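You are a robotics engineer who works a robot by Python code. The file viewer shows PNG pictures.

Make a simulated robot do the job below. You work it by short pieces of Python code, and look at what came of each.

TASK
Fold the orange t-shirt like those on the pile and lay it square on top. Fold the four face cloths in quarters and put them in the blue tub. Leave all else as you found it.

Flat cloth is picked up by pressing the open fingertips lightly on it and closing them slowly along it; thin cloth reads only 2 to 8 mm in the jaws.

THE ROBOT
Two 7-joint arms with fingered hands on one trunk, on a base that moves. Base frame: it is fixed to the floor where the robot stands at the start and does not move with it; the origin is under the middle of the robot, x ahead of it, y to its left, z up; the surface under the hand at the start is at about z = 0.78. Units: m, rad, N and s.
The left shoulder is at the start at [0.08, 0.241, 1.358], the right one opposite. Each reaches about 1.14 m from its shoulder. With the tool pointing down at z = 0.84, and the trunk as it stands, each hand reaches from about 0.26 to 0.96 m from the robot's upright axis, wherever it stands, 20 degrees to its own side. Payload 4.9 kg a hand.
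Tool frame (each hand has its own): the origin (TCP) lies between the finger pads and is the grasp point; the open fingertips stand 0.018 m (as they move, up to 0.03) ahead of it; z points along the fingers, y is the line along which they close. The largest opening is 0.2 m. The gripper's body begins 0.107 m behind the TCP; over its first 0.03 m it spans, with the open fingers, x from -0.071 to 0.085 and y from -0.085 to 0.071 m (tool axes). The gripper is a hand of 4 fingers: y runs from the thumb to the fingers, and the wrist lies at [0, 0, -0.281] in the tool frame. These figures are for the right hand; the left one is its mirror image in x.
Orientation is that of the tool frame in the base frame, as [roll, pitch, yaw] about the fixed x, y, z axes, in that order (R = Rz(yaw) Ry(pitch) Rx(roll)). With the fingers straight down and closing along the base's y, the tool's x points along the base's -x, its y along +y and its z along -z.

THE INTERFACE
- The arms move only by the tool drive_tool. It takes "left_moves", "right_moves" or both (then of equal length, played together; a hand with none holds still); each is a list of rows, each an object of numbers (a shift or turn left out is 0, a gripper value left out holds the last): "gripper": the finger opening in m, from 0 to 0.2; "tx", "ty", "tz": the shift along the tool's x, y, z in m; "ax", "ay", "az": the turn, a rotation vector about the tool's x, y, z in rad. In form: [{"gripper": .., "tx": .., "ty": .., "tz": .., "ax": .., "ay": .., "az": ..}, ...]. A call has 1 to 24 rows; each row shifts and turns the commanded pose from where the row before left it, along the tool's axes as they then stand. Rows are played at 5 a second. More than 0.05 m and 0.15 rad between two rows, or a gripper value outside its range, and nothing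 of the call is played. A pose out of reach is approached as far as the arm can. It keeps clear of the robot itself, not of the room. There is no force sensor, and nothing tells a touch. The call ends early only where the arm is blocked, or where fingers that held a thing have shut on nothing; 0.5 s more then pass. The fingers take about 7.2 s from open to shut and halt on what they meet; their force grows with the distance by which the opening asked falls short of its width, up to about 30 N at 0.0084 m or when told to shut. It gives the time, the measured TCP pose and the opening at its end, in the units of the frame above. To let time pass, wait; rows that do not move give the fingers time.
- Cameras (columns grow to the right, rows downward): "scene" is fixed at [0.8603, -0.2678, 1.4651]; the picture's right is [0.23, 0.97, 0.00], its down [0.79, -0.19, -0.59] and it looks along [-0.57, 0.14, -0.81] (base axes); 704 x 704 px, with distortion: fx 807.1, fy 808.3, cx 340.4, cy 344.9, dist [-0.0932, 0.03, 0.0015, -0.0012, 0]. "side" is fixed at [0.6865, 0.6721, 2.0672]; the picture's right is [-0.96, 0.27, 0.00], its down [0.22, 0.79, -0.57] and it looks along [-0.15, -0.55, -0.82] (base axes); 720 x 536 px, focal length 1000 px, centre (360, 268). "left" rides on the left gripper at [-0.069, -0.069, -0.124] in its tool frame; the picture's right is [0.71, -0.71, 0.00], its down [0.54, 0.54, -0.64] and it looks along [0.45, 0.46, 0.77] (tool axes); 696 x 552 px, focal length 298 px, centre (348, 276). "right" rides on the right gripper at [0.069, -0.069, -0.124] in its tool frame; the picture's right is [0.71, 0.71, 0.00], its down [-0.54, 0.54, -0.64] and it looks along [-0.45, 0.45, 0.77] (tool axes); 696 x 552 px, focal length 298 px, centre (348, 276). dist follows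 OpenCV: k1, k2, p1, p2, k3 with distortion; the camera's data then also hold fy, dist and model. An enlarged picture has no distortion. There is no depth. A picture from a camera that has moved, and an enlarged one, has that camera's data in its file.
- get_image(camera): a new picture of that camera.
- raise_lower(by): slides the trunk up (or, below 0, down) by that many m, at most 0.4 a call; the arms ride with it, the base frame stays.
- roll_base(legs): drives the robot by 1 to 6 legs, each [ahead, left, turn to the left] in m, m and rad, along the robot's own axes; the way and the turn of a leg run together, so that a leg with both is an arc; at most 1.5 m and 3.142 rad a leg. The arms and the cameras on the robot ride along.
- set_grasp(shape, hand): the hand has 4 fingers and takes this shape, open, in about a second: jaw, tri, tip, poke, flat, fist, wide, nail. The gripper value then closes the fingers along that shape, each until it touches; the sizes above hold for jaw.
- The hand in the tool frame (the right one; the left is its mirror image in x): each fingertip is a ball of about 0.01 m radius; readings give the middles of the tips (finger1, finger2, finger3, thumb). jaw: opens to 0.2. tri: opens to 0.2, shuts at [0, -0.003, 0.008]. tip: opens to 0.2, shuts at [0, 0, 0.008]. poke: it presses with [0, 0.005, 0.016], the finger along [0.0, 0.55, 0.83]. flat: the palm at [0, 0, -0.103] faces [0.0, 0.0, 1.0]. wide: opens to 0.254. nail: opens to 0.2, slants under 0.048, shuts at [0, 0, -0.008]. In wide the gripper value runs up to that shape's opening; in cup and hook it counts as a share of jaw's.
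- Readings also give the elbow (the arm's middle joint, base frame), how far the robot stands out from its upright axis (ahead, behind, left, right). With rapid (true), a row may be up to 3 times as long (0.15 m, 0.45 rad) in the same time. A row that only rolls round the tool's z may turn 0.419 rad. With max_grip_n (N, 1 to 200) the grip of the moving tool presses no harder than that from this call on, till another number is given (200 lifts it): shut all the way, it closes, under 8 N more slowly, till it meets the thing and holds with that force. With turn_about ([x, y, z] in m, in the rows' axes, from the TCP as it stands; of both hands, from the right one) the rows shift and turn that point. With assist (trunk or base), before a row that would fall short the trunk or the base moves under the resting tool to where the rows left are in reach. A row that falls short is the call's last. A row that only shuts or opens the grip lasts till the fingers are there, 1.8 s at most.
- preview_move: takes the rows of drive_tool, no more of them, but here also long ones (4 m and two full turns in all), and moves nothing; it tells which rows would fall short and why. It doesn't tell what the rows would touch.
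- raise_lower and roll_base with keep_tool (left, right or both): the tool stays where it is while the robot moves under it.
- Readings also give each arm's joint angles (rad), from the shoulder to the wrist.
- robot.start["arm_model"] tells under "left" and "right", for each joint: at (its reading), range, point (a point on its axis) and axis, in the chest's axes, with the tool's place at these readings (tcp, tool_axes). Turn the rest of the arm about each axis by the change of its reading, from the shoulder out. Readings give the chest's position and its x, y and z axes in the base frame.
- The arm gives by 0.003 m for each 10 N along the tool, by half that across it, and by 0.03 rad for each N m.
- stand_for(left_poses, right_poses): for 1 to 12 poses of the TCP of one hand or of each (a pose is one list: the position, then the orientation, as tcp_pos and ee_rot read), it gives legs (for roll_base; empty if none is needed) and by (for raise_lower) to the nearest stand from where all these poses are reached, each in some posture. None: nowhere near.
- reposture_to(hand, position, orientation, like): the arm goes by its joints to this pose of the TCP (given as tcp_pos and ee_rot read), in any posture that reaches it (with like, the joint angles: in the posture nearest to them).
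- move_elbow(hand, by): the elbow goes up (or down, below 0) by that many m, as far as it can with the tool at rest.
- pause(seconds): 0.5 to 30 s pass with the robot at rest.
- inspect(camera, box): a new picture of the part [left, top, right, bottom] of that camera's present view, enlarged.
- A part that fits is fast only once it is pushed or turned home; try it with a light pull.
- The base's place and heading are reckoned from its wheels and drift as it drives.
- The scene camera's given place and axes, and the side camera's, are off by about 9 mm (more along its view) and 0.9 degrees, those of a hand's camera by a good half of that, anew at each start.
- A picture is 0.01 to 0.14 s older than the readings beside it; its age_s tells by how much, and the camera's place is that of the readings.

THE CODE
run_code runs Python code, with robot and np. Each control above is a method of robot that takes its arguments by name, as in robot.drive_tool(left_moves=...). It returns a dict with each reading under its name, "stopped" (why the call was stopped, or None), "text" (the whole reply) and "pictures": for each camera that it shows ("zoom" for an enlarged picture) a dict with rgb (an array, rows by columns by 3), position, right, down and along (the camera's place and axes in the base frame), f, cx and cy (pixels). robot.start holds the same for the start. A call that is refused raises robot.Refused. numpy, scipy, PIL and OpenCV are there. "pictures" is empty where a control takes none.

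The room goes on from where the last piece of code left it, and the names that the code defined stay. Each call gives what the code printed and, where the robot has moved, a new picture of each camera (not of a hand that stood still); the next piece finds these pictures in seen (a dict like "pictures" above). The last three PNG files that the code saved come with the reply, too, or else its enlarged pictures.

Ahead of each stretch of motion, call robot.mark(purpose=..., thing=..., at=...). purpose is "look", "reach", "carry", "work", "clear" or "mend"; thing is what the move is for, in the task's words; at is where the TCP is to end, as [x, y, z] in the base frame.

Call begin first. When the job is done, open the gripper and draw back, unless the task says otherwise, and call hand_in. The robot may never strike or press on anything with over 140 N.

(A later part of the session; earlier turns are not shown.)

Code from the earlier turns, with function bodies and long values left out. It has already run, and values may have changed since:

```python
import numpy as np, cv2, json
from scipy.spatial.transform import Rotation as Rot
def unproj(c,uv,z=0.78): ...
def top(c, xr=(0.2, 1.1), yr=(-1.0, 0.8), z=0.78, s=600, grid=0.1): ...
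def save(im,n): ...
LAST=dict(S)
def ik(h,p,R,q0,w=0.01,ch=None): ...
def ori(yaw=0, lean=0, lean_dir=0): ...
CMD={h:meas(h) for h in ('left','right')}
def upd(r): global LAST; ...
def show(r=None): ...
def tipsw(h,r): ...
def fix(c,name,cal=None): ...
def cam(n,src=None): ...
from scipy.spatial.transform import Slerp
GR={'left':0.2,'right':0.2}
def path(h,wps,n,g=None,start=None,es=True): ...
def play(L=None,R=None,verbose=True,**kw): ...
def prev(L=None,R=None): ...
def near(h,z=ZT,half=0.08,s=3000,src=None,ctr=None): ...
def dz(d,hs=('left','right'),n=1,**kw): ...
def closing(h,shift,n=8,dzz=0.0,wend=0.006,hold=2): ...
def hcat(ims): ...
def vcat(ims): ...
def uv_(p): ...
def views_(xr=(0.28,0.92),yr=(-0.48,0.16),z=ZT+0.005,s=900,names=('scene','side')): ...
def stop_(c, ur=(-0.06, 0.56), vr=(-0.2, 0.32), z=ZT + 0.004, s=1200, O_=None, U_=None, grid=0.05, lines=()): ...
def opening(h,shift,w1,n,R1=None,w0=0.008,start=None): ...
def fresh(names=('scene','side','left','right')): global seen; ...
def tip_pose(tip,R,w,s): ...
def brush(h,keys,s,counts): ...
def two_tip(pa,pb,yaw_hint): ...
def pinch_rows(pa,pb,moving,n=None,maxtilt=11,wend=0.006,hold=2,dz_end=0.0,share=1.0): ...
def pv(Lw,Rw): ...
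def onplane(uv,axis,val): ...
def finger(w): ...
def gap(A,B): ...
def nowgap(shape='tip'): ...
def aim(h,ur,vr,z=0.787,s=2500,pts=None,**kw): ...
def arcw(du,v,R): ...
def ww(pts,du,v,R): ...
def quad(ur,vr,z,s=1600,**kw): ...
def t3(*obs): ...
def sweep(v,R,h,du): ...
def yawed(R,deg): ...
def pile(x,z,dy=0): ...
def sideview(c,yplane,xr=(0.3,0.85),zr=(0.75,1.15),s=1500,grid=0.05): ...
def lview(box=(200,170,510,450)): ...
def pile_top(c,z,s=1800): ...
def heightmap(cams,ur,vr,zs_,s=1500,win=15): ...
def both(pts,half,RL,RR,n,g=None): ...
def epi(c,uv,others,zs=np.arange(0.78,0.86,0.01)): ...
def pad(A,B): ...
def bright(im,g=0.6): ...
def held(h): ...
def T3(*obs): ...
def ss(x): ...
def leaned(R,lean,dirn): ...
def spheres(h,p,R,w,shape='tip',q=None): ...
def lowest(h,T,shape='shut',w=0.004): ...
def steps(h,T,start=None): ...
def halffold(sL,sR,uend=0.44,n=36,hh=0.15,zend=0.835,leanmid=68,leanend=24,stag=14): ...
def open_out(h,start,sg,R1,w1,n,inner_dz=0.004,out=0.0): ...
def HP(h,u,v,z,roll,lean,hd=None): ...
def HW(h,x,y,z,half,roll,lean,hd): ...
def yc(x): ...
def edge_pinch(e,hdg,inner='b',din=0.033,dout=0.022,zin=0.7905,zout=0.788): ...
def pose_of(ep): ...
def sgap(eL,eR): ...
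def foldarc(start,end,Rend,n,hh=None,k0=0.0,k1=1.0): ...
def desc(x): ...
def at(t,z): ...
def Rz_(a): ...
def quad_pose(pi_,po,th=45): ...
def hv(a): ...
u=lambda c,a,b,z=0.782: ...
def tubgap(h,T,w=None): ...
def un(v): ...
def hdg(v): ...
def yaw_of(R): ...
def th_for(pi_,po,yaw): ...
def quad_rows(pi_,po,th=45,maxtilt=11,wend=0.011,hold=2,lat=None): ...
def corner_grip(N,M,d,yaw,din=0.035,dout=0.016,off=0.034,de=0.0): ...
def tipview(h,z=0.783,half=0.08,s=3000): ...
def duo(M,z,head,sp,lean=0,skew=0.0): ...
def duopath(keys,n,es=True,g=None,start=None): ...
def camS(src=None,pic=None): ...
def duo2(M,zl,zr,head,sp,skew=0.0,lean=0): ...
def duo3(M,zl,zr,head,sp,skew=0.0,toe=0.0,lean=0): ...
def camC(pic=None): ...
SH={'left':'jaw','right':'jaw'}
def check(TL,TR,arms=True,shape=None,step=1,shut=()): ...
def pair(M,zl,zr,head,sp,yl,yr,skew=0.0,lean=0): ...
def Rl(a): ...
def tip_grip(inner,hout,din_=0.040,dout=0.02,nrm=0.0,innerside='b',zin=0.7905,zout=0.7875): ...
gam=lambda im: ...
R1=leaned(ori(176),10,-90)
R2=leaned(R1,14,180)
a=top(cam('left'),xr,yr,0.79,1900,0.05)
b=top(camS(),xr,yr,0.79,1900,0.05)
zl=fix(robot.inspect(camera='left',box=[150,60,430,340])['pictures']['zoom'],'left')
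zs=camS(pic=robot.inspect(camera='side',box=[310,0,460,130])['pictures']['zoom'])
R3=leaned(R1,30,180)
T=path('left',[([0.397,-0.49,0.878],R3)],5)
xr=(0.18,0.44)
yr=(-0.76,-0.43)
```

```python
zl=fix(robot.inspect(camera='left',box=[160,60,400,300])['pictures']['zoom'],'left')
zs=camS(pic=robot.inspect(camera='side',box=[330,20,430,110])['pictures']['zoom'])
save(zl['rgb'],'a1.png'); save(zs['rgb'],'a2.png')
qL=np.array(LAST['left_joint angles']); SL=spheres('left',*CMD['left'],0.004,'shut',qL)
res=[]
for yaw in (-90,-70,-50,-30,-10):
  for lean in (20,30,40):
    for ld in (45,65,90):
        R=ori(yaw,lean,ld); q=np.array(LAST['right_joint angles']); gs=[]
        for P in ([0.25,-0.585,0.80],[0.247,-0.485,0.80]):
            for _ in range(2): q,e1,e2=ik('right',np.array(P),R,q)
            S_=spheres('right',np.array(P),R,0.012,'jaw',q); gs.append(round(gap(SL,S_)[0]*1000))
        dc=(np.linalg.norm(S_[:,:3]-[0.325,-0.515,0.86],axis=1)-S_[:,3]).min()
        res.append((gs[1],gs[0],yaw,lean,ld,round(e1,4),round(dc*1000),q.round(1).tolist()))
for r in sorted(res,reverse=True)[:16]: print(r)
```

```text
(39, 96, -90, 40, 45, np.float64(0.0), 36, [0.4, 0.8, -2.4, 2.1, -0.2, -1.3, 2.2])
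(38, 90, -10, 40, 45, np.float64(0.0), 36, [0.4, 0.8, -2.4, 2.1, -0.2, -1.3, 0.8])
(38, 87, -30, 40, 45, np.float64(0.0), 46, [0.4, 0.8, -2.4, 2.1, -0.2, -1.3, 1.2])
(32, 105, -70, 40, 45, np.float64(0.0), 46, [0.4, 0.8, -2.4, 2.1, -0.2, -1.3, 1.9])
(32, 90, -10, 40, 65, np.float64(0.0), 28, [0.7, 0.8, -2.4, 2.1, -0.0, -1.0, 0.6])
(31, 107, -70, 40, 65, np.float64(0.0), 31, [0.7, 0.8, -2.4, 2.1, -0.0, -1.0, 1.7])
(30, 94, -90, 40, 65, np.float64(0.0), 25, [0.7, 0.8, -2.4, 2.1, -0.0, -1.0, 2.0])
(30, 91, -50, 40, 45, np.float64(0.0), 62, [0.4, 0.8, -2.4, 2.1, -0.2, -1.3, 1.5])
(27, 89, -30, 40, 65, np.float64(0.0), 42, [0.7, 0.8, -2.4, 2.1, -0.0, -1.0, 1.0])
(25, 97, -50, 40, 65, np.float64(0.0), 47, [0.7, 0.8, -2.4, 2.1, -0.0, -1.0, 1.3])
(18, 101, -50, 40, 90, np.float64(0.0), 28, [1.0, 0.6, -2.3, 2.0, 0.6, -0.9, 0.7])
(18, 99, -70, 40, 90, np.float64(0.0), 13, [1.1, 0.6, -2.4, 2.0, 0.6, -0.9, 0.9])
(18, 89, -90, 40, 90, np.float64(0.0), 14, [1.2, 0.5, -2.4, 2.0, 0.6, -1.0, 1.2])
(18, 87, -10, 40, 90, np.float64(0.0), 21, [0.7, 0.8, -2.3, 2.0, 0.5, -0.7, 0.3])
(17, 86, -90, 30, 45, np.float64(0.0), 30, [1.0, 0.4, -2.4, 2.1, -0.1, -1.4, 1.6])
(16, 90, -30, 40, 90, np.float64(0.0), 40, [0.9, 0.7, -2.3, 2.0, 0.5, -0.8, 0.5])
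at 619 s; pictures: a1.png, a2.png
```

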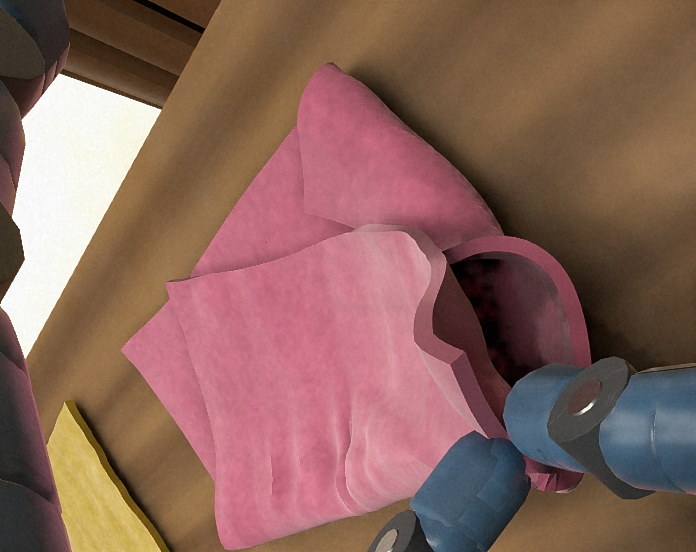

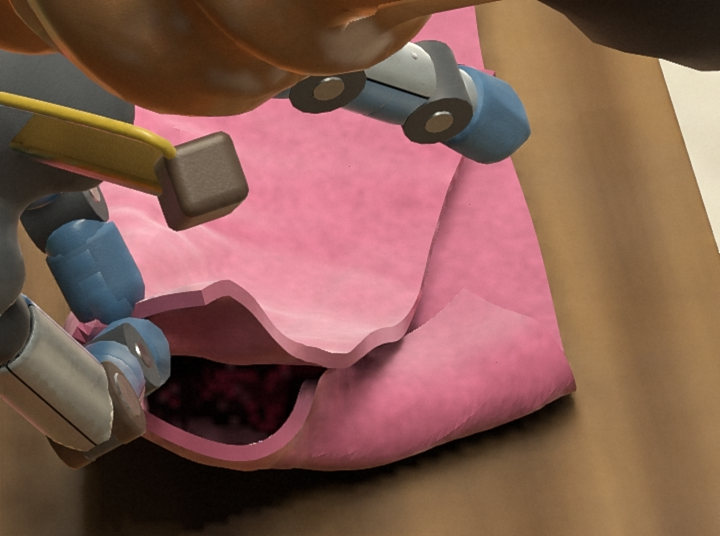

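```python
print('flap corner'); T3((zl,(304,214)),(zs,(462,290)))
print('roll near'); T3((zl,(330,63)),(zs,(575,388)))
for uv in ((304,214),(298,130),(330,63),(190,277),(167,283),(122,349),(340,232)): print(uv,[unproj(zl,np.array(uv,float),z_).round(3).tolist() for z_ in (0.783,0.795,0.81)])
for uv in ((462,290),(575,388),(556,325),(420,310),(345,362),(465,160)): print('S',uv,[unproj(zs,np.array(uv,float),z_).round(3).tolist() for z_ in (0.783,0.795,0.81)])
res=[]
for yaw in (-90,-70,-50,-30,-10,10):
  for lean in (15,22,30):
    for ld in (0,20,40):
        R=ori(yaw,lean,ld); q=np.array(LAST['right_joint angles']); gs=[]
        for P in ([0.258,-0.58,0.80],[0.255,-0.495,0.80]):
            for _ in range(2): q,e1,e2=ik('right',np.array(P),R,q)
            S_=spheres('right',np.array(P),R,0.012,'jaw',q); gs.append(round(gap(SL,S_)[0]*1000))
        tips=np.array([[0.016,0,0.008],[0,0.016,0.008],[-0.016,0,0.008],[0,-0.016,0.008]])@R.T
        res.append((gs[1],gs[0],yaw,lean,ld,(tips*1000).round().astype(int).tolist(),q.round(1).tolist()))
for lean in (15,22,30):
    for r in sorted([r for r in res if r[3]==lean],reverse=True)[:5]: print(r)
```

```text
flap corner
[ 0.2712 -0.5655  0.7818] uv [0.2712 0.5655] [array([11.7, -0.8]), array([  4.6, -14.5])]
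roll near
[ 0.2506 -0.5157  0.7839] uv [0.2506 0.5157] [array([13.8,  1.6]), array([  6.8, -14.5])]
(304, 214) [[0.268, -0.569, 0.783], [0.275, -0.56, 0.795], [0.284, -0.549, 0.81]]
(298, 130) [[0.248, -0.548, 0.783], [0.256, -0.54, 0.795], [0.266, -0.53, 0.81]]
(330, 63) [[0.245, -0.52, 0.783], [0.253, -0.514, 0.795], [0.264, -0.506, 0.81]]
(190, 277) [[0.238, -0.645, 0.783], [0.247, -0.632, 0.795], [0.258, -0.615, 0.81]]
(167, 283) [[0.229, -0.66, 0.783], [0.239, -0.646, 0.795], [0.25, -0.629, 0.81]]
(122, 349) [[0.224, -0.72, 0.783], [0.234, -0.703, 0.795], [0.246, -0.682, 0.81]]
(340, 232) [[0.284, -0.561, 0.783], [0.291, -0.552, 0.795], [0.298, -0.541, 0.81]]
S (462, 290) [[0.275, -0.559, 0.783], [0.279, -0.547, 0.795], [0.283, -0.533, 0.81]]
S (575, 388) [[0.254, -0.511, 0.783], [0.258, -0.5, 0.795], [0.263, -0.486, 0.81]]
S (556, 325) [[0.252, -0.538, 0.783], [0.256, -0.526, 0.795], [0.261, -0.512, 0.81]]
S (420, 310) [[0.289, -0.554, 0.783], [0.293, -0.543, 0.795], [0.298, -0.528, 0.81]]
S (345, 362) [[0.317, -0.539, 0.783], [0.32, -0.528, 0.795], [0.324, -0.514, 0.81]]
S (465, 160) [[0.258, -0.612, 0.783], [0.262, -0.599, 0.795], [0.267, -0.584, 0.81]]
(-14, 41, 10, 15, 20, [[-13, -2, -12], [-1, 16, -7], [17, 3, -4], [5, -15, -8]], [-0.0, 1.1, -2.2, 2.0, 0.6, -1.4, 0.6])
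(-15, 47, -70, 15, 40, [[-4, 16, -6], [16, 6, -4], [7, -14, -9], [-13, -4, -12]], [0.5, 0.5, -2.0, 2.0, 0.3, -1.6, 1.3])
(-15, 47, -90, 15, 40, [[1, 17, -5], [17, 1, -5], [2, -14, -10], [-14, 2, -11]], [0.7, 0.3, -2.1, 2.0, 0.1, -1.6, 1.4])
(-15, 41, -10, 15, 20, [[-13, 4, -11], [4, 16, -6], [17, -2, -4], [-1, -15, -10]], [0.1, 1.0, -2.1, 2.0, 0.6, -1.4, 0.8])
(-15, 33, -90, 15, 0, [[2, 16, -8], [18, 0, -4], [2, -16, -8], [-13, 0, -12]], [0.3, 0.4, -1.9, 1.9, 0.1, -1.8, 1.6])
(0, 62, -90, 22, 40, [[2, 17, -4], [18, 1, -3], [3, -14, -11], [-13, 3, -12]], [1.0, 0.3, -2.4, 2.0, -0.0, -1.5, 1.4])
(0, 53, 10, 22, 20, [[-12, -1, -13], [0, 17, -6], [17, 3, -2], [6, -15, -8]], [-0.0, 1.0, -2.2, 2.0, 0.4, -1.5, 0.6])
(-1, 61, -70, 22, 40, [[-3, 17, -5], [16, 7, -2], [8, -13, -9], [-12, -3, -13]], [0.8, 0.4, -2.2, 2.0, 0.0, -1.5, 1.2])
(-1, 52, -10, 22, 20, [[-12, 4, -13], [5, 17, -4], [18, -2, -2], [1, -15, -10]], [0.1, 0.9, -2.1, 2.0, 0.4, -1.5, 0.8])
(-1, 52, -30, 22, 20, [[-10, 9, -11], [10, 15, -3], [16, -7, -4], [-4, -13, -12]], [0.2, 0.8, -2.1, 2.0, 0.3, -1.6, 1.0])
(17, 78, -90, 30, 40, [[2, 18, -2], [18, 2, -1], [4, -13, -12], [-12, 4, -13]], [1.0, 0.4, -2.5, 2.1, -0.1, -1.4, 1.5])
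(17, 67, -10, 30, 20, [[-10, 5, -14], [6, 17, -3], [18, -2, 0], [2, -14, -11]], [0.1, 0.8, -2.2, 2.0, 0.1, -1.6, 0.8])
(17, 63, -30, 30, 20, [[-9, 10, -12], [10, 15, -1], [16, -7, -2], [-3, -12, -13]], [0.3, 0.6, -2.2, 2.0, 0.0, -1.6, 0.9])
(16, 79, 10, 30, 40, [[-11, 1, -14], [-1, 18, -3], [17, 4, 0], [7, -12, -11]], [0.3, 0.9, -2.3, 2.1, 0.1, -1.4, 0.5])
(16, 78, -70, 30, 40, [[-3, 17, -4], [17, 7, 1], [9, -12, -10], [-10, -2, -14]], [1.0, 0.4, -2.5, 2.1, -0.1, -1.4, 1.2])
at 619 s; pictures: none, as the robot has not moved
```

```python
RS=ori(-28,33,26)
tips=np.array([[0.016,0,0.008],[0,0.016,0.008],[-0.016,0,0.008],[0,-0.016,0.008]])@RS.T; print((tips*1000).round())
zt=0.7958-tips[:,2].min(); print(zt)
Qr=Slerp([0,1],Rot.from_matrix([CMD['right'][1],RS]))
TA=path('right',[([0.28,-0.76,0.90],Qr(0.65).as_matrix()),([0.252,-0.62,0.84],RS),([0.258,-0.585,zt],RS)],15,g=0.012)
TS=path('right',[([0.265,-0.55,zt],RS),([0.264,-0.50,zt+0.002],RS)],8,start=(TA[-1][0],RS))
prev(None,TA+TS); print(check(None,TA+TS,step=2,shut=('left',))); print(lowest('right',TA+TS,'jaw',0.07))
```

```text
[[ -9.  10. -12.]
 [ 10.  15.   0.]
 [ 17.  -6.  -2.]
 [ -2. -11. -14.]]
0.8095593203055974
every row is in reach
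right fingertips at the last pose, as now bent (base frame): [[0.232, -0.475, 0.791], [0.284, -0.461, 0.825], [0.304, -0.521, 0.82], [0.252, -0.535, 0.785]]
gaps mm [352, 338, 281, 225, 181, 121, 82, 68, 54, 35, 25, 19] q {'left': [0.73, 1.41, -2.17, 1.76, 1.87, -1.15, -0.72], 'right': [0.46, 0.62, -2.23, 2.05, -0.09, -1.56, 0.82]}
19
[0.91, 0.909, 0.906, 0.902, 0.896, 0.89, 0.883, 0.876, 0.866, 0.854, 0.84, 0.824, 0.81, 0.796, 0.785, 0.785, 0.785, 0.785, 0.785, 0.786, 0.786, 0.787, 0.787]
at 619 s; pictures: scene, side
```

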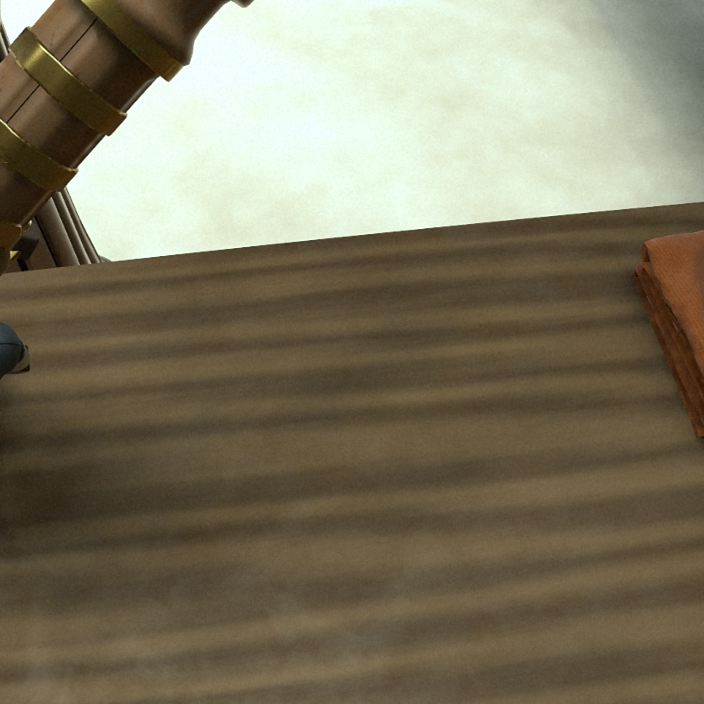

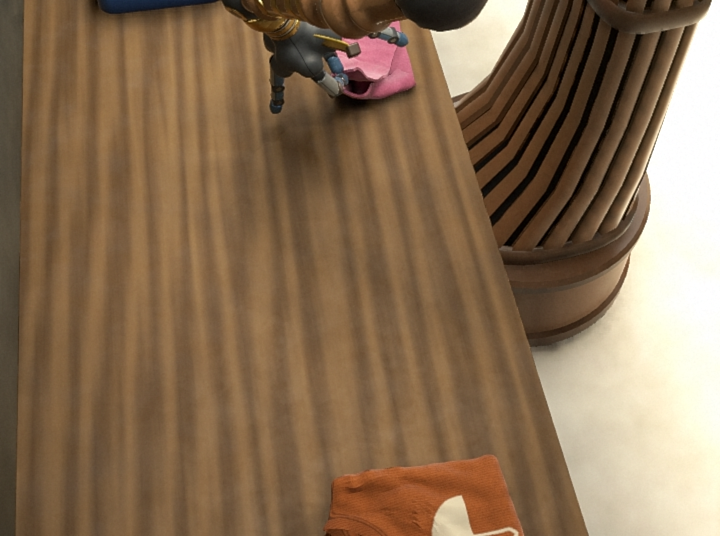

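```python
robot.mark(purpose='mend',thing='pink face cloth',at=[0.264,-0.50,0.811])
play(None,TA); fresh()
save(robot.inspect(camera='left',box=[160,60,400,300])['pictures']['zoom']['rgb'],'a1.png')
save(robot.inspect(camera='side',box=[330,20,430,110])['pictures']['zoom']['rgb'],'a2.png')
print(tipsw('right',LAST).round(4))
```

```text
t 622.4 stopped None
left [ 0.397  -0.4898  0.8776] err [ 0.   0.2 -0.4] rot [ 0.3 -0.  -0.1] grip 0.0174 q [0.73, 1.412, -2.175, 1.765, 1.862, -1.147, -0.716]
right [ 0.2583 -0.5847  0.8097] err [0.3 0.3 0.1] rot [-0.1  0.1  0.2] grip 0.0121 q [0.6, 0.787, -2.456, 2.187, -0.11, -1.525, 0.942]
right tips [[0.0168, 0.0, 0.0081], [0.0003, 0.0165, 0.0079], [-0.016, -0.0001, 0.0078], [-0.0001, -0.016, 0.0077]]
[[ 0.2488 -0.5742  0.7975]
 [ 0.2677 -0.569   0.8102]
 [ 0.2749 -0.591   0.8082]
 [ 0.2565 -0.5962  0.7962]]
at 622 s; pictures: scene, right, side, a1.png, a2.png
```

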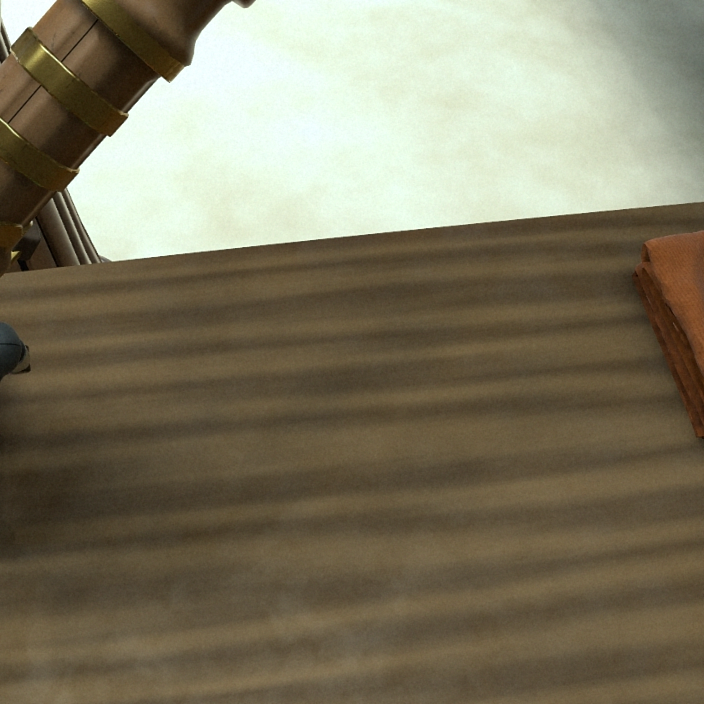

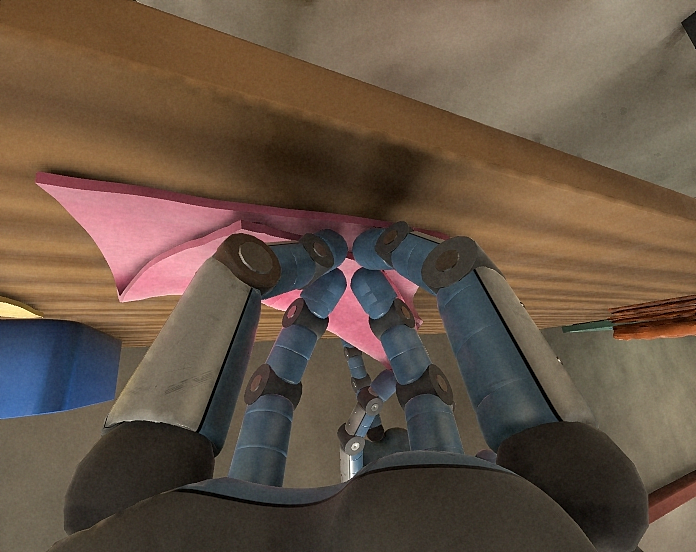

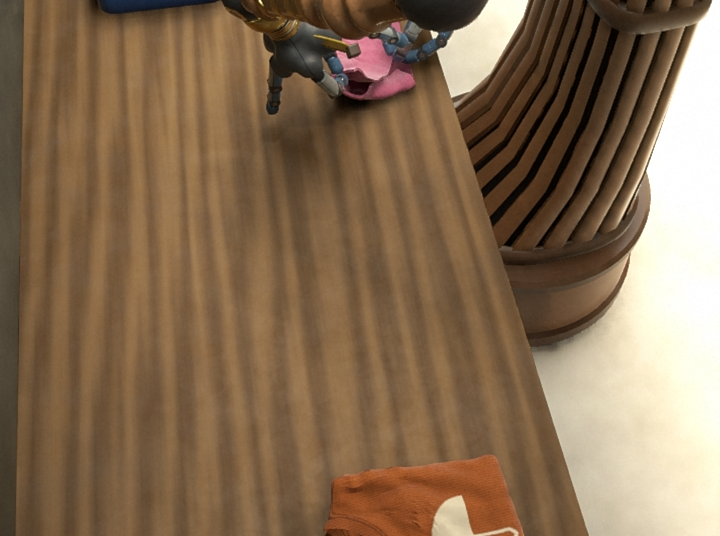

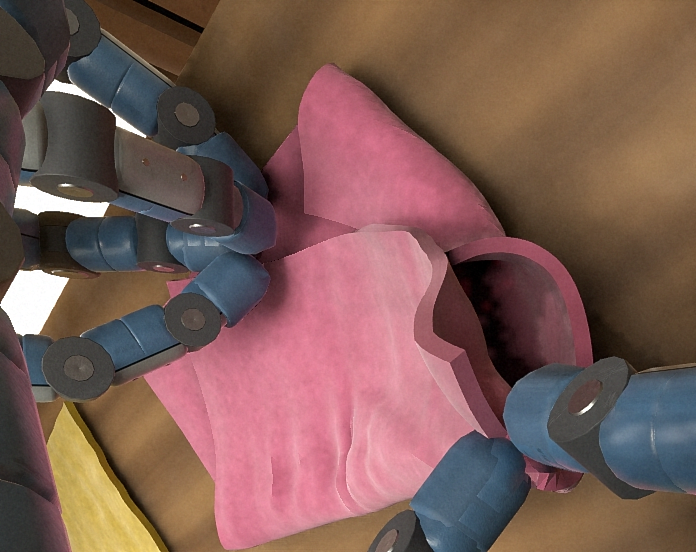

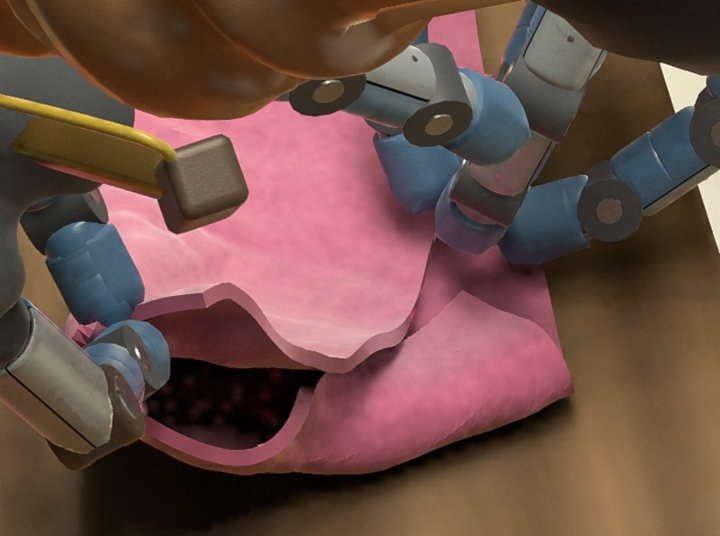

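```python
TS=path('right',[([0.268,-0.555,zt-0.0005],RS),([0.267,-0.51,zt],RS)],8)
prev(None,TS); print(check(None,TS,step=2,shut=('left',)))
play(None,TS); fresh()
save(robot.inspect(camera='left',box=[190,30,430,270])['pictures']['zoom']['rgb'],'a1.png')
save(robot.inspect(camera='side',box=[330,30,430,120])['pictures']['zoom']['rgb'],'a2.png')
```

```text
every row is in reach
right fingertips at the last pose, as now bent (base frame): [[0.259, -0.5, 0.798], [0.277, -0.495, 0.81], [0.284, -0.516, 0.808], [0.266, -0.521, 0.796]]
gaps mm [63, 46, 30, 23, 21] q {'left': [0.73, 1.41, -2.17, 1.76, 1.87, -1.15, -0.72], 'right': [0.46, 0.66, -2.25, 2.07, -0.08, -1.55, 0.85]}
21
t 624.5 stopped None
left [ 0.3971 -0.4896  0.8776] err [ 0.1  0.4 -0.4] rot [ 0.2 -0.  -0. ] grip 0.0174 q [0.73, 1.412, -2.175, 1.765, 1.862, -1.147, -0.716]
right [ 0.267  -0.5097  0.8101] err [0.  0.3 0.5] rot [-0.2  0.1  0.2] grip 0.0121 q [0.461, 0.654, -2.251, 2.065, -0.079, -1.552, 0.84]
right tips [[0.0168, 0.0, 0.0081], [0.0003, 0.0165, 0.0079], [-0.016, -0.0001, 0.0078], [-0.0001, -0.016, 0.0077]]
at 625 s; pictures: scene, right, side, a1.png, a2.png
```

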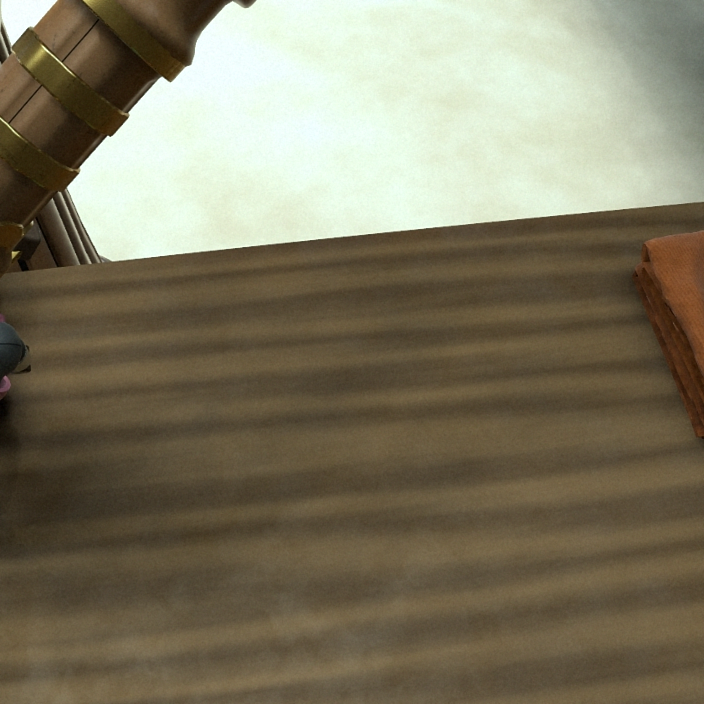

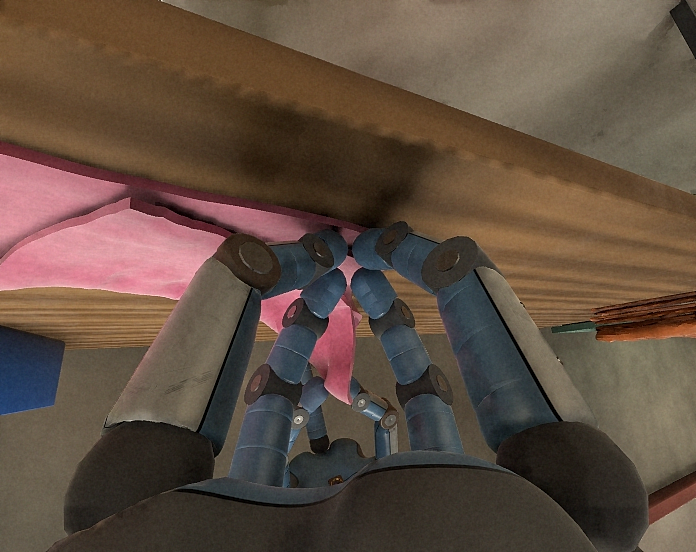

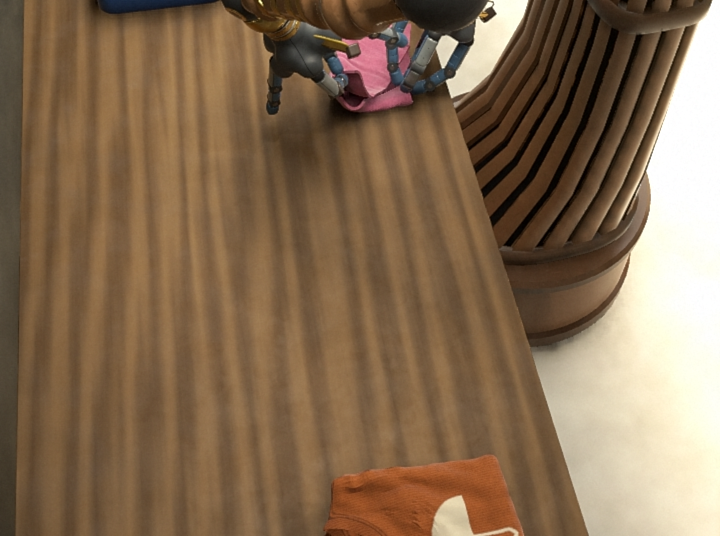

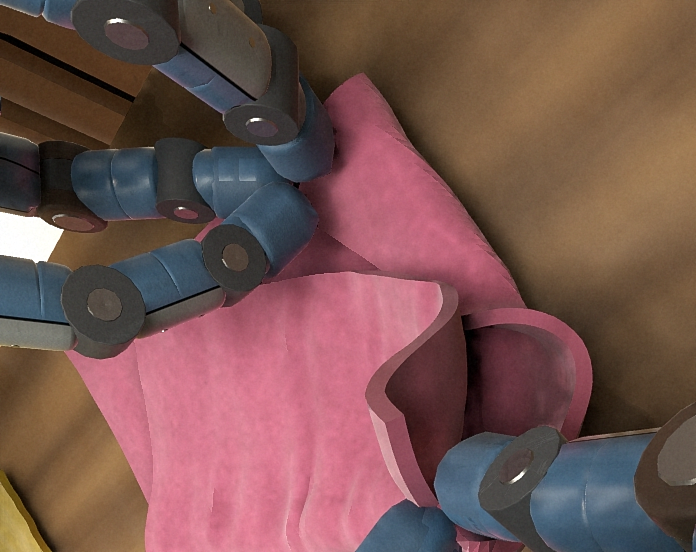

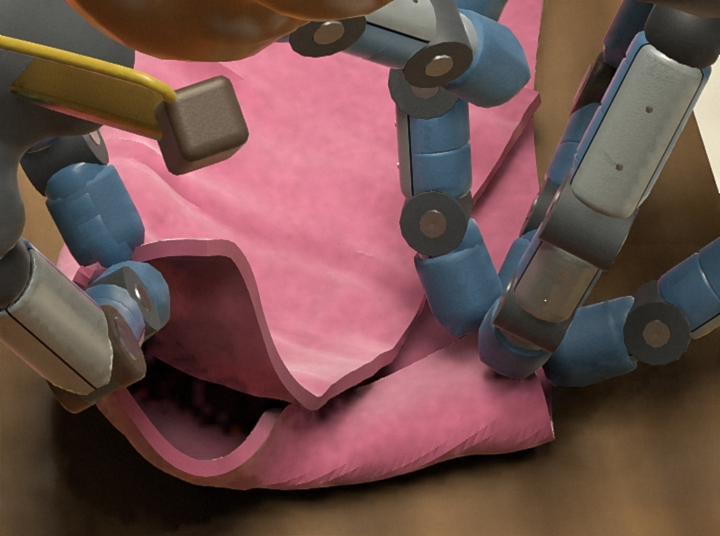

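```python
RT=ori(-40); Qr=Slerp([0,1],Rot.from_matrix([CMD['right'][1],RT]))
T=path('right',[([0.256,-0.545,0.83],Qr(0.02).as_matrix()),([0.255,-0.61,0.868],Qr(0.5).as_matrix()),([0.26,-0.66,0.885],RT)],9,g=0.06)
prev(None,T); print(check(None,T,step=1,shut=('left',)))
print('open gap',gap(SL,spheres('right',T[-1][0],RT,0.2,'tip'))[0])
robot.mark(purpose='mend',thing='pink face cloth',at=[0.28,-0.63,0.80])
play(None,T)
upd(robot.set_grasp(shape='tip',hand='right')); SH['right']='tip'; GR['right']=0.2; show(); fresh()
xr=(0.18,0.44); yr=(-0.74,-0.42)
save(hcat([top(cam('left'),xr,yr,0.787,1900,0.05),top(cam('right'),xr,yr,0.787,1900,0.05)]),'a3.png')
save(seen['left']['rgb'],'a1.png')
```

```text
every row is in reach
right fingertips at the last pose, as now bent (base frame): [[0.248, -0.65, 0.877], [0.271, -0.648, 0.877], [0.273, -0.67, 0.877], [0.25, -0.672, 0.877]]
gaps mm [24, 27, 29, 39, 55, 70, 83, 94, 100] q {'left': [0.73, 1.41, -2.17, 1.76, 1.87, -1.15, -0.72], 'right': [0.79, 0.76, -2.06, 2.3, 0.68, -1.81, 0.74]}
24
open gap 0.07494195586636712
t 626.8 stopped None
left [ 0.3972 -0.4898  0.8777] err [ 0.2  0.2 -0.3] rot [ 0.3 -0.  -0.1] grip 0.0174 q [0.73, 1.414, -2.173, 1.766, 1.864, -1.147, -0.714]
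right [ 0.2607 -0.6597  0.8857] err [0.7 0.3 0.7] rot [ 0.1  0.2 -0.1] grip 0.0598 q [0.764, 0.784, -2.058, 2.295, 0.696, -1.792, 0.768]
right tips [[0.0391, 0.0005, 0.0082], [-0.0002, 0.0393, 0.008], [-0.0391, -0.0001, 0.0076], [-0.0003, -0.0403, 0.0079]]
t 627.7 stopped None
left [ 0.3971 -0.4898  0.8776] err [ 0.1  0.2 -0.4] rot [ 0.3 -0.  -0.1] grip 0.0174 q [0.73, 1.414, -2.173, 1.766, 1.864, -1.147, -0.714]
right [ 0.2606 -0.6593  0.8857] err [0.6 0.7 0.7] rot [ 0.1  0.2 -0.1] grip 0.1891 q [0.763, 0.784, -2.058, 2.295, 0.695, -1.794, 0.768]
at 628 s; pictures: scene, right, side, a3.png, a1.png
```

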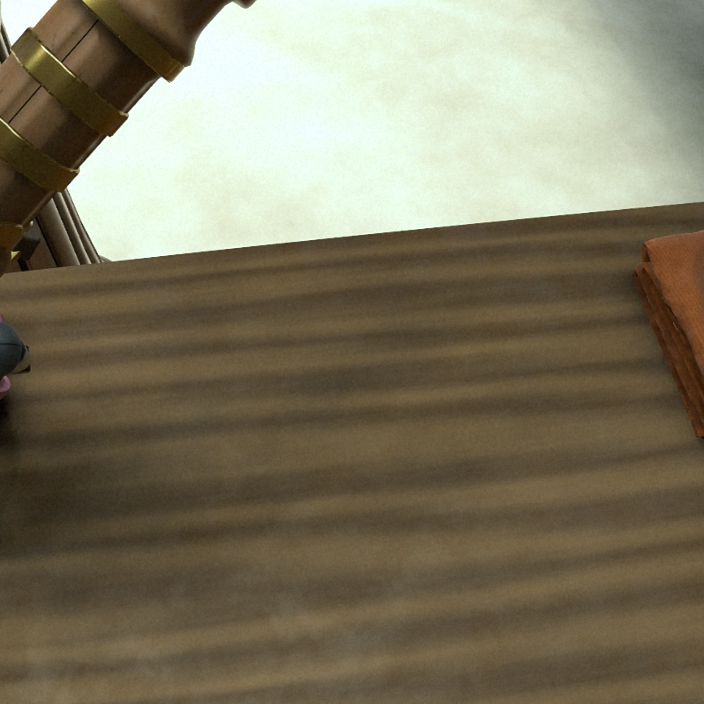

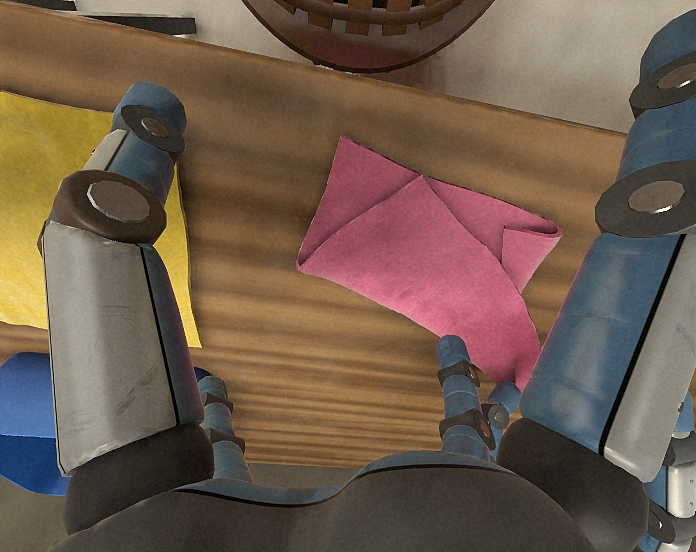

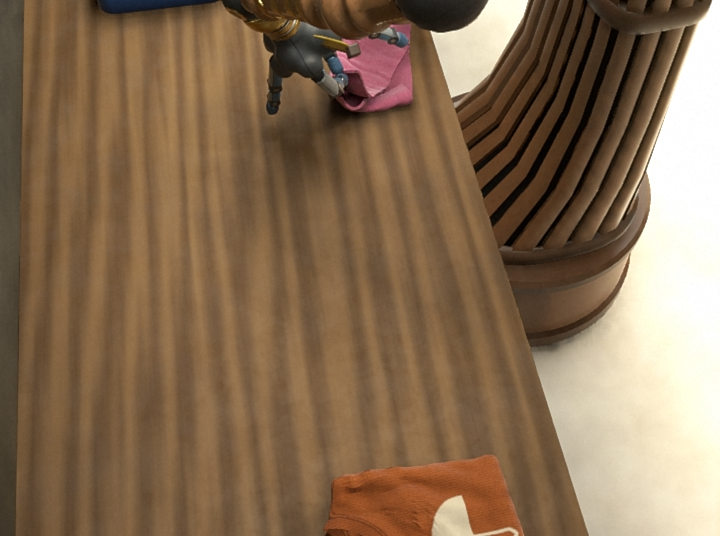

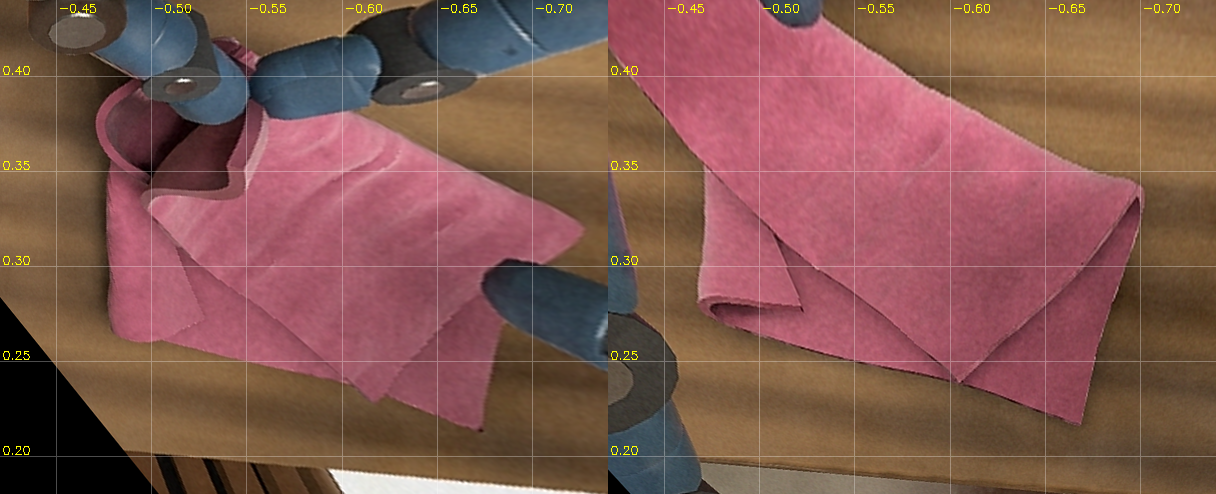

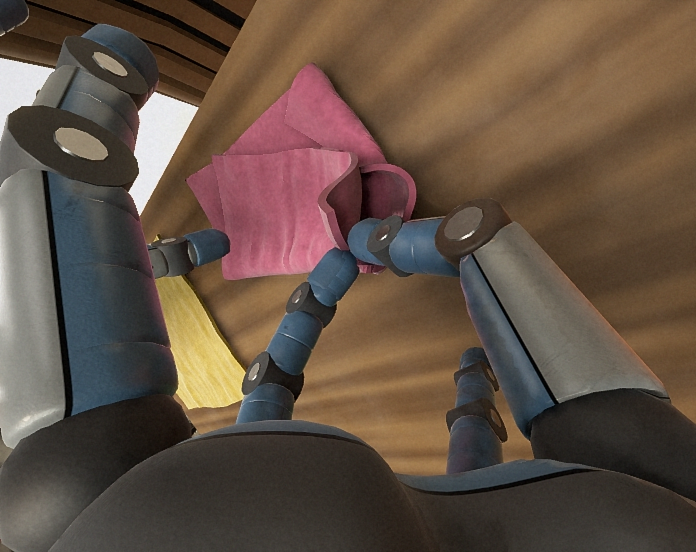

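```python
e=np.array([0.239,-0.608])+0.05*hv(-46)
ep=edge_pinch(e,45,'b',din=0.047,dout=0.016,zin=0.7945,zout=0.7945)
p,R,w=pose_of(ep); print(ep,p,yaw_of(R),w)
n=int(np.ceil((0.2-w)/0.0055)); print(n)
TA=path('right',[(p+[-0.008,-0.012,0.06],R),(p+[0,0,0.02],R)],n,g=w)
prev(None,TA); print(check(None,TA+[(p,R,w)],step=4,shut=('left',))); print(lowest('right',TA,'tip',0.2)[::4])
play(None,TA); fresh()
save(tipview('right',0.787,0.08),'a1.png')
save(robot.inspect(camera='right',box=[230,130,470,370])['pictures']['zoom']['rgb'],'a2.png')
```

```text
(array([ 0.2624, -0.6553,  0.7945]), array([ 0.307 , -0.6107,  0.7945]), 'a') [ 0.2847 -0.633   0.8025] -45.00000000000007 0.04299999999999997
29
every row is in reach
right fingertips at the last pose, as now bent (base frame): [[0.183, -0.53, 0.836], [0.362, -0.556, 0.815], [0.388, -0.736, 0.836], [0.207, -0.711, 0.815]]
gaps mm [77, 81, 81, 77, 75, 75, 72, 70, 68] q {'left': [0.73, 1.41, -2.17, 1.76, 1.87, -1.15, -0.72], 'right': [0.73, 0.72, -2.09, 2.07, 0.61, -1.64, 0.76]}
68
[0.866, 0.861, 0.853, 0.844, 0.832, 0.821, 0.811, 0.804]
t 634.7 stopped None
left [ 0.3971 -0.4897  0.8776] err [ 0.1  0.3 -0.4] rot [ 0.3 -0.  -0.1] grip 0.0174 q [0.73, 1.414, -2.173, 1.766, 1.864, -1.147, -0.714]
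right [ 0.2849 -0.6322  0.8228] err [0.2 0.8 0.3] rot [ 0. -0. -0.] grip 0.045 q [0.723, 0.719, -2.056, 2.108, 0.625, -1.691, 0.768]
right tips [[0.143, 0.0001, -0.0116], [-0.0005, 0.0249, 0.0055], [-0.1408, -0.0001, -0.0092], [0.0, -0.0276, 0.0061]]
at 635 s; pictures: scene, right, side, a1.png, a2.png
```

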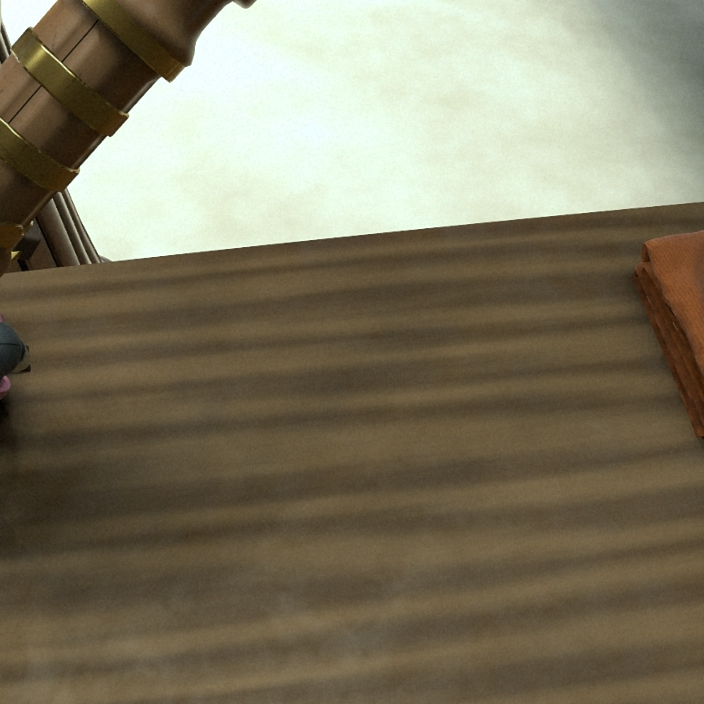

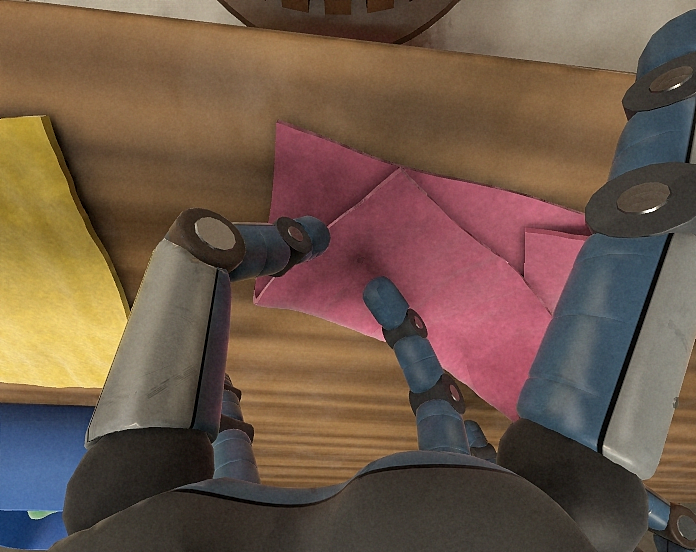

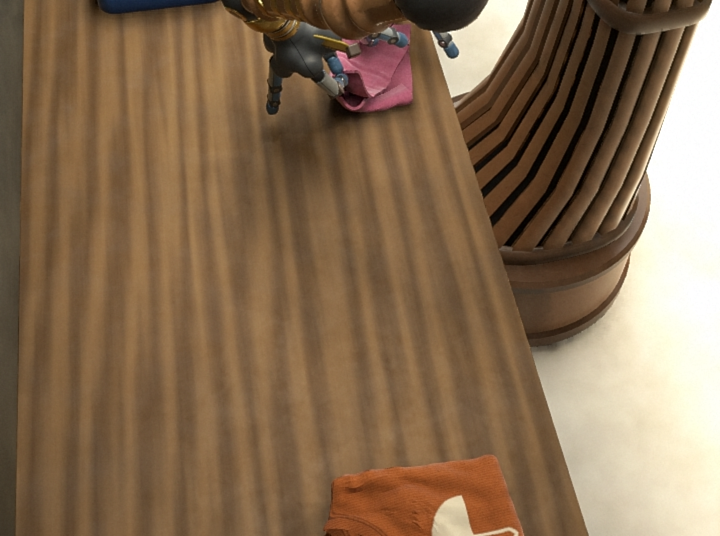

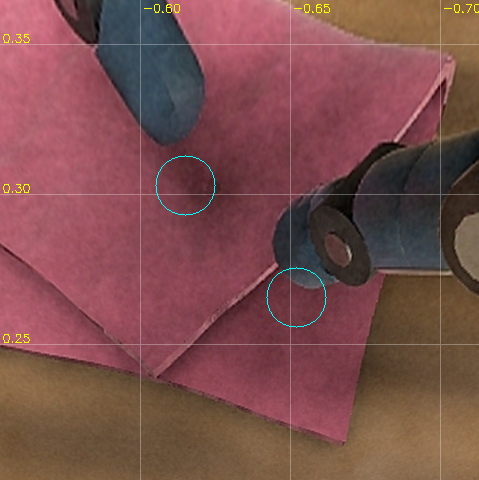

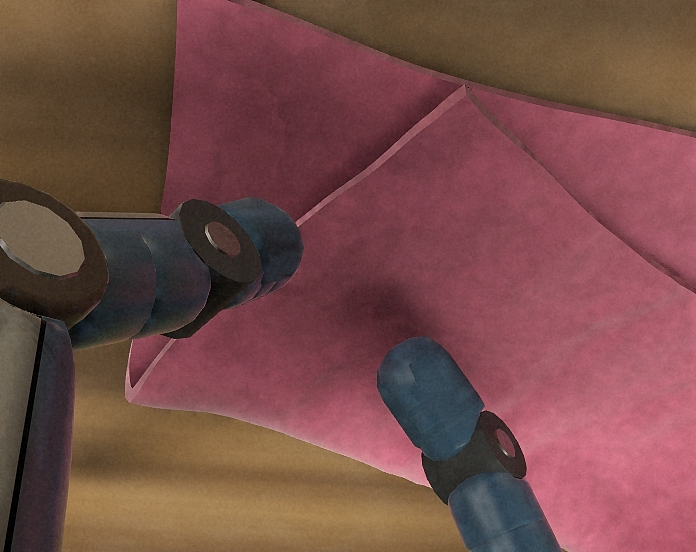

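```python
ep=edge_pinch(e,45,'b',din=0.047,dout=0.016,zin=0.7945,zout=0.794)
p,R,w=pose_of(ep)
T1=path('right',[(p,R)],3,g=w); T2=pinch_rows(*ep,maxtilt=14); print(len(T2))
play(None,T1+T2[:5]); fresh()
save(robot.inspect(camera='right',box=[230,130,470,370])['pictures']['zoom']['rgb'],'a2.png')
print(tipsw('right',LAST).round(4))
```

```text
11
t 636.8 stopped None
left [ 0.397  -0.4897  0.8777] err [ 0.   0.3 -0.3] rot [ 0.3 -0.  -0.1] grip 0.0174 q [0.73, 1.414, -2.173, 1.766, 1.864, -1.147, -0.714]
right [ 0.2938 -0.6241  0.8033] err [0.7 0.5 1.1] rot [-0.2  0.  -0. ] grip 0.0152 q [0.705, 0.707, -2.054, 2.051, 0.604, -1.648, 0.749]
right tips [[0.126, 0.0004, 0.0019], [0.0, 0.0066, -0.0004], [-0.125, 0.0001, 0.0018], [0.0007, -0.0136, 0.0054]]
[[ 0.205  -0.5347  0.8012]
 [ 0.2985 -0.6194  0.8038]
 [ 0.3823 -0.7124  0.8018]
 [ 0.2837 -0.6332  0.7978]]
at 637 s; pictures: scene, right, side, a2.png
```

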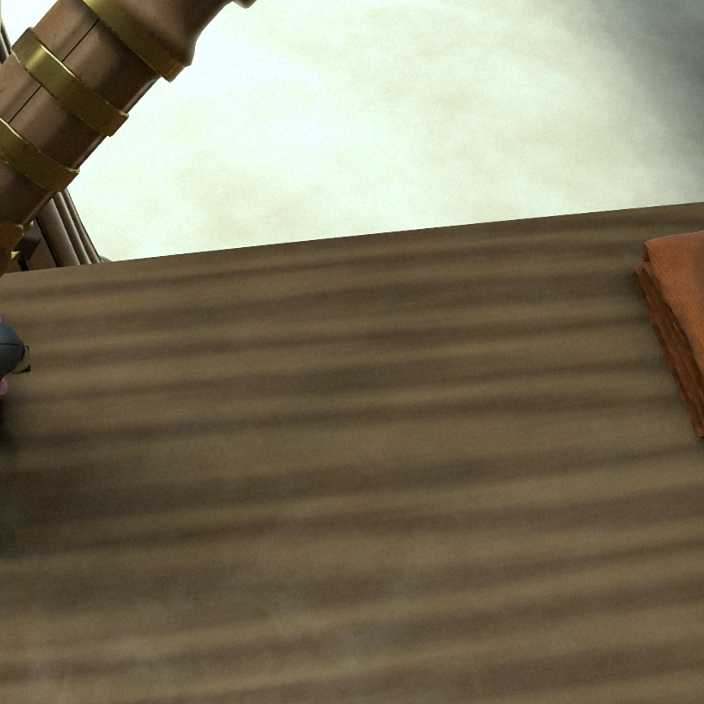

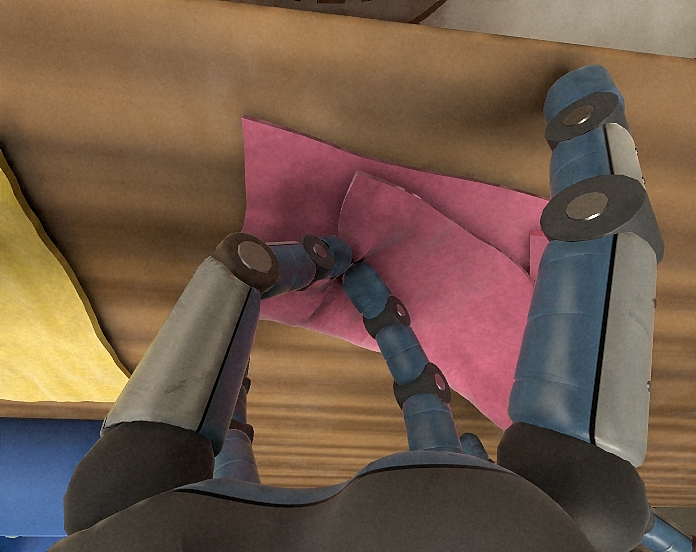

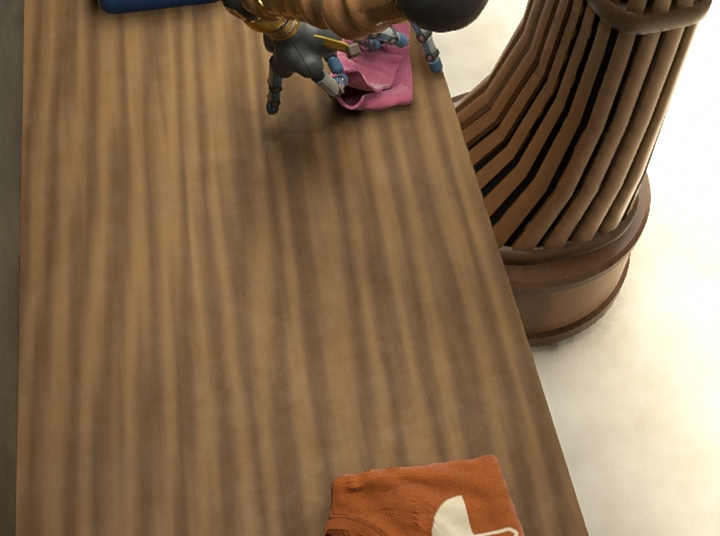

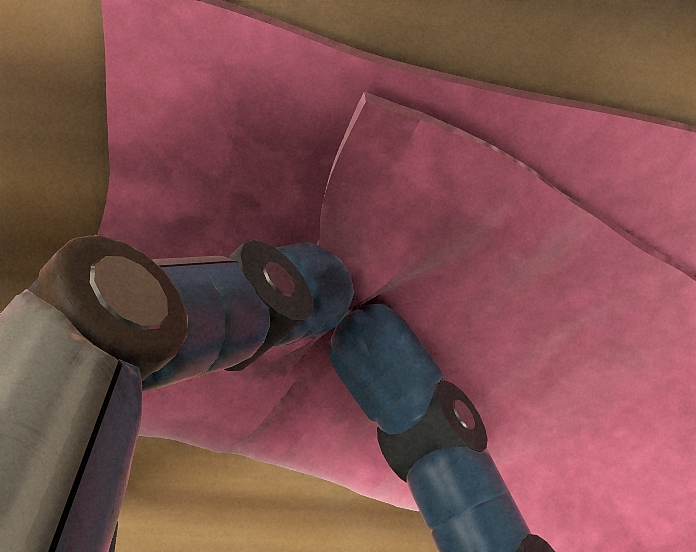

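```python
save(robot.inspect(camera='left',box=[170,130,300,260])['pictures']['zoom']['rgb'],'a1.png')
save(robot.inspect(camera='right',box=[290,210,410,330])['pictures']['zoom']['rgb'],'a2.png')
r=robot.get_image(camera='right'); print(r.keys()); print(r['text'])
print(GR, LAST['text'][:1500])
```

```text
dict_keys(['stopped', 'text', 'taken', 'pictures'])
taken
{'left': np.float64(0.0), 'right': np.float64(0.019111992931440426)} clock: 636.8
left_tcp_pos: [0.397, -0.4897, 0.8777]
left_ee_rot: [2.934, 0.51, -0.077]
left_grip_width: 0.0174
left_shape: tip
left_fingertips: [[-0.1159, -0.0002, 0.006], [-0.0006, 0.0077, 0.0019], [0.1287, 0.0001, 0.0], [-0.0001, -0.0105, 0.0038]]
left_joint angles: [0.73, 1.414, -2.173, 1.766, 1.864, -1.147, -0.714]
left_elbow: [0.361, -0.139, 1.343]
right_tcp_pos: [0.2938, -0.6241, 0.8033]
right_ee_rot: [3.131, 0.002, 2.356]
right_grip_width: 0.0152
right_shape: tip
right_fingertips: [[0.126, 0.0004, 0.0019], [0.0, 0.0066, -0.0004], [-0.125, 0.0001, 0.0018], [0.0007, -0.0136, 0.0054]]
right_joint angles: [0.705, 0.707, -2.054, 2.051, 0.604, -1.648, 0.749]
right_elbow: [0.25, -1.039, 1.083]
right joints allow a turn about the tool's z of: [2.793, -4.538]
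trunk travel left (down, up): [-0.454, 0.386]
robot x, y, heading: [-0.0645, -0.6483, 0.008]
stands out: [0.67, 0.3, 0.6, 0.46]
chest position: [-0.0626, -0.6486, 1.4367]
chest axes: [[1.0, 0.0054, -0.0019], [-0.0054, 1.0, -0.0003], [0.0019, 0.0004, 1.0]]
at 637 s; pictures: a1.png, a2.png
```

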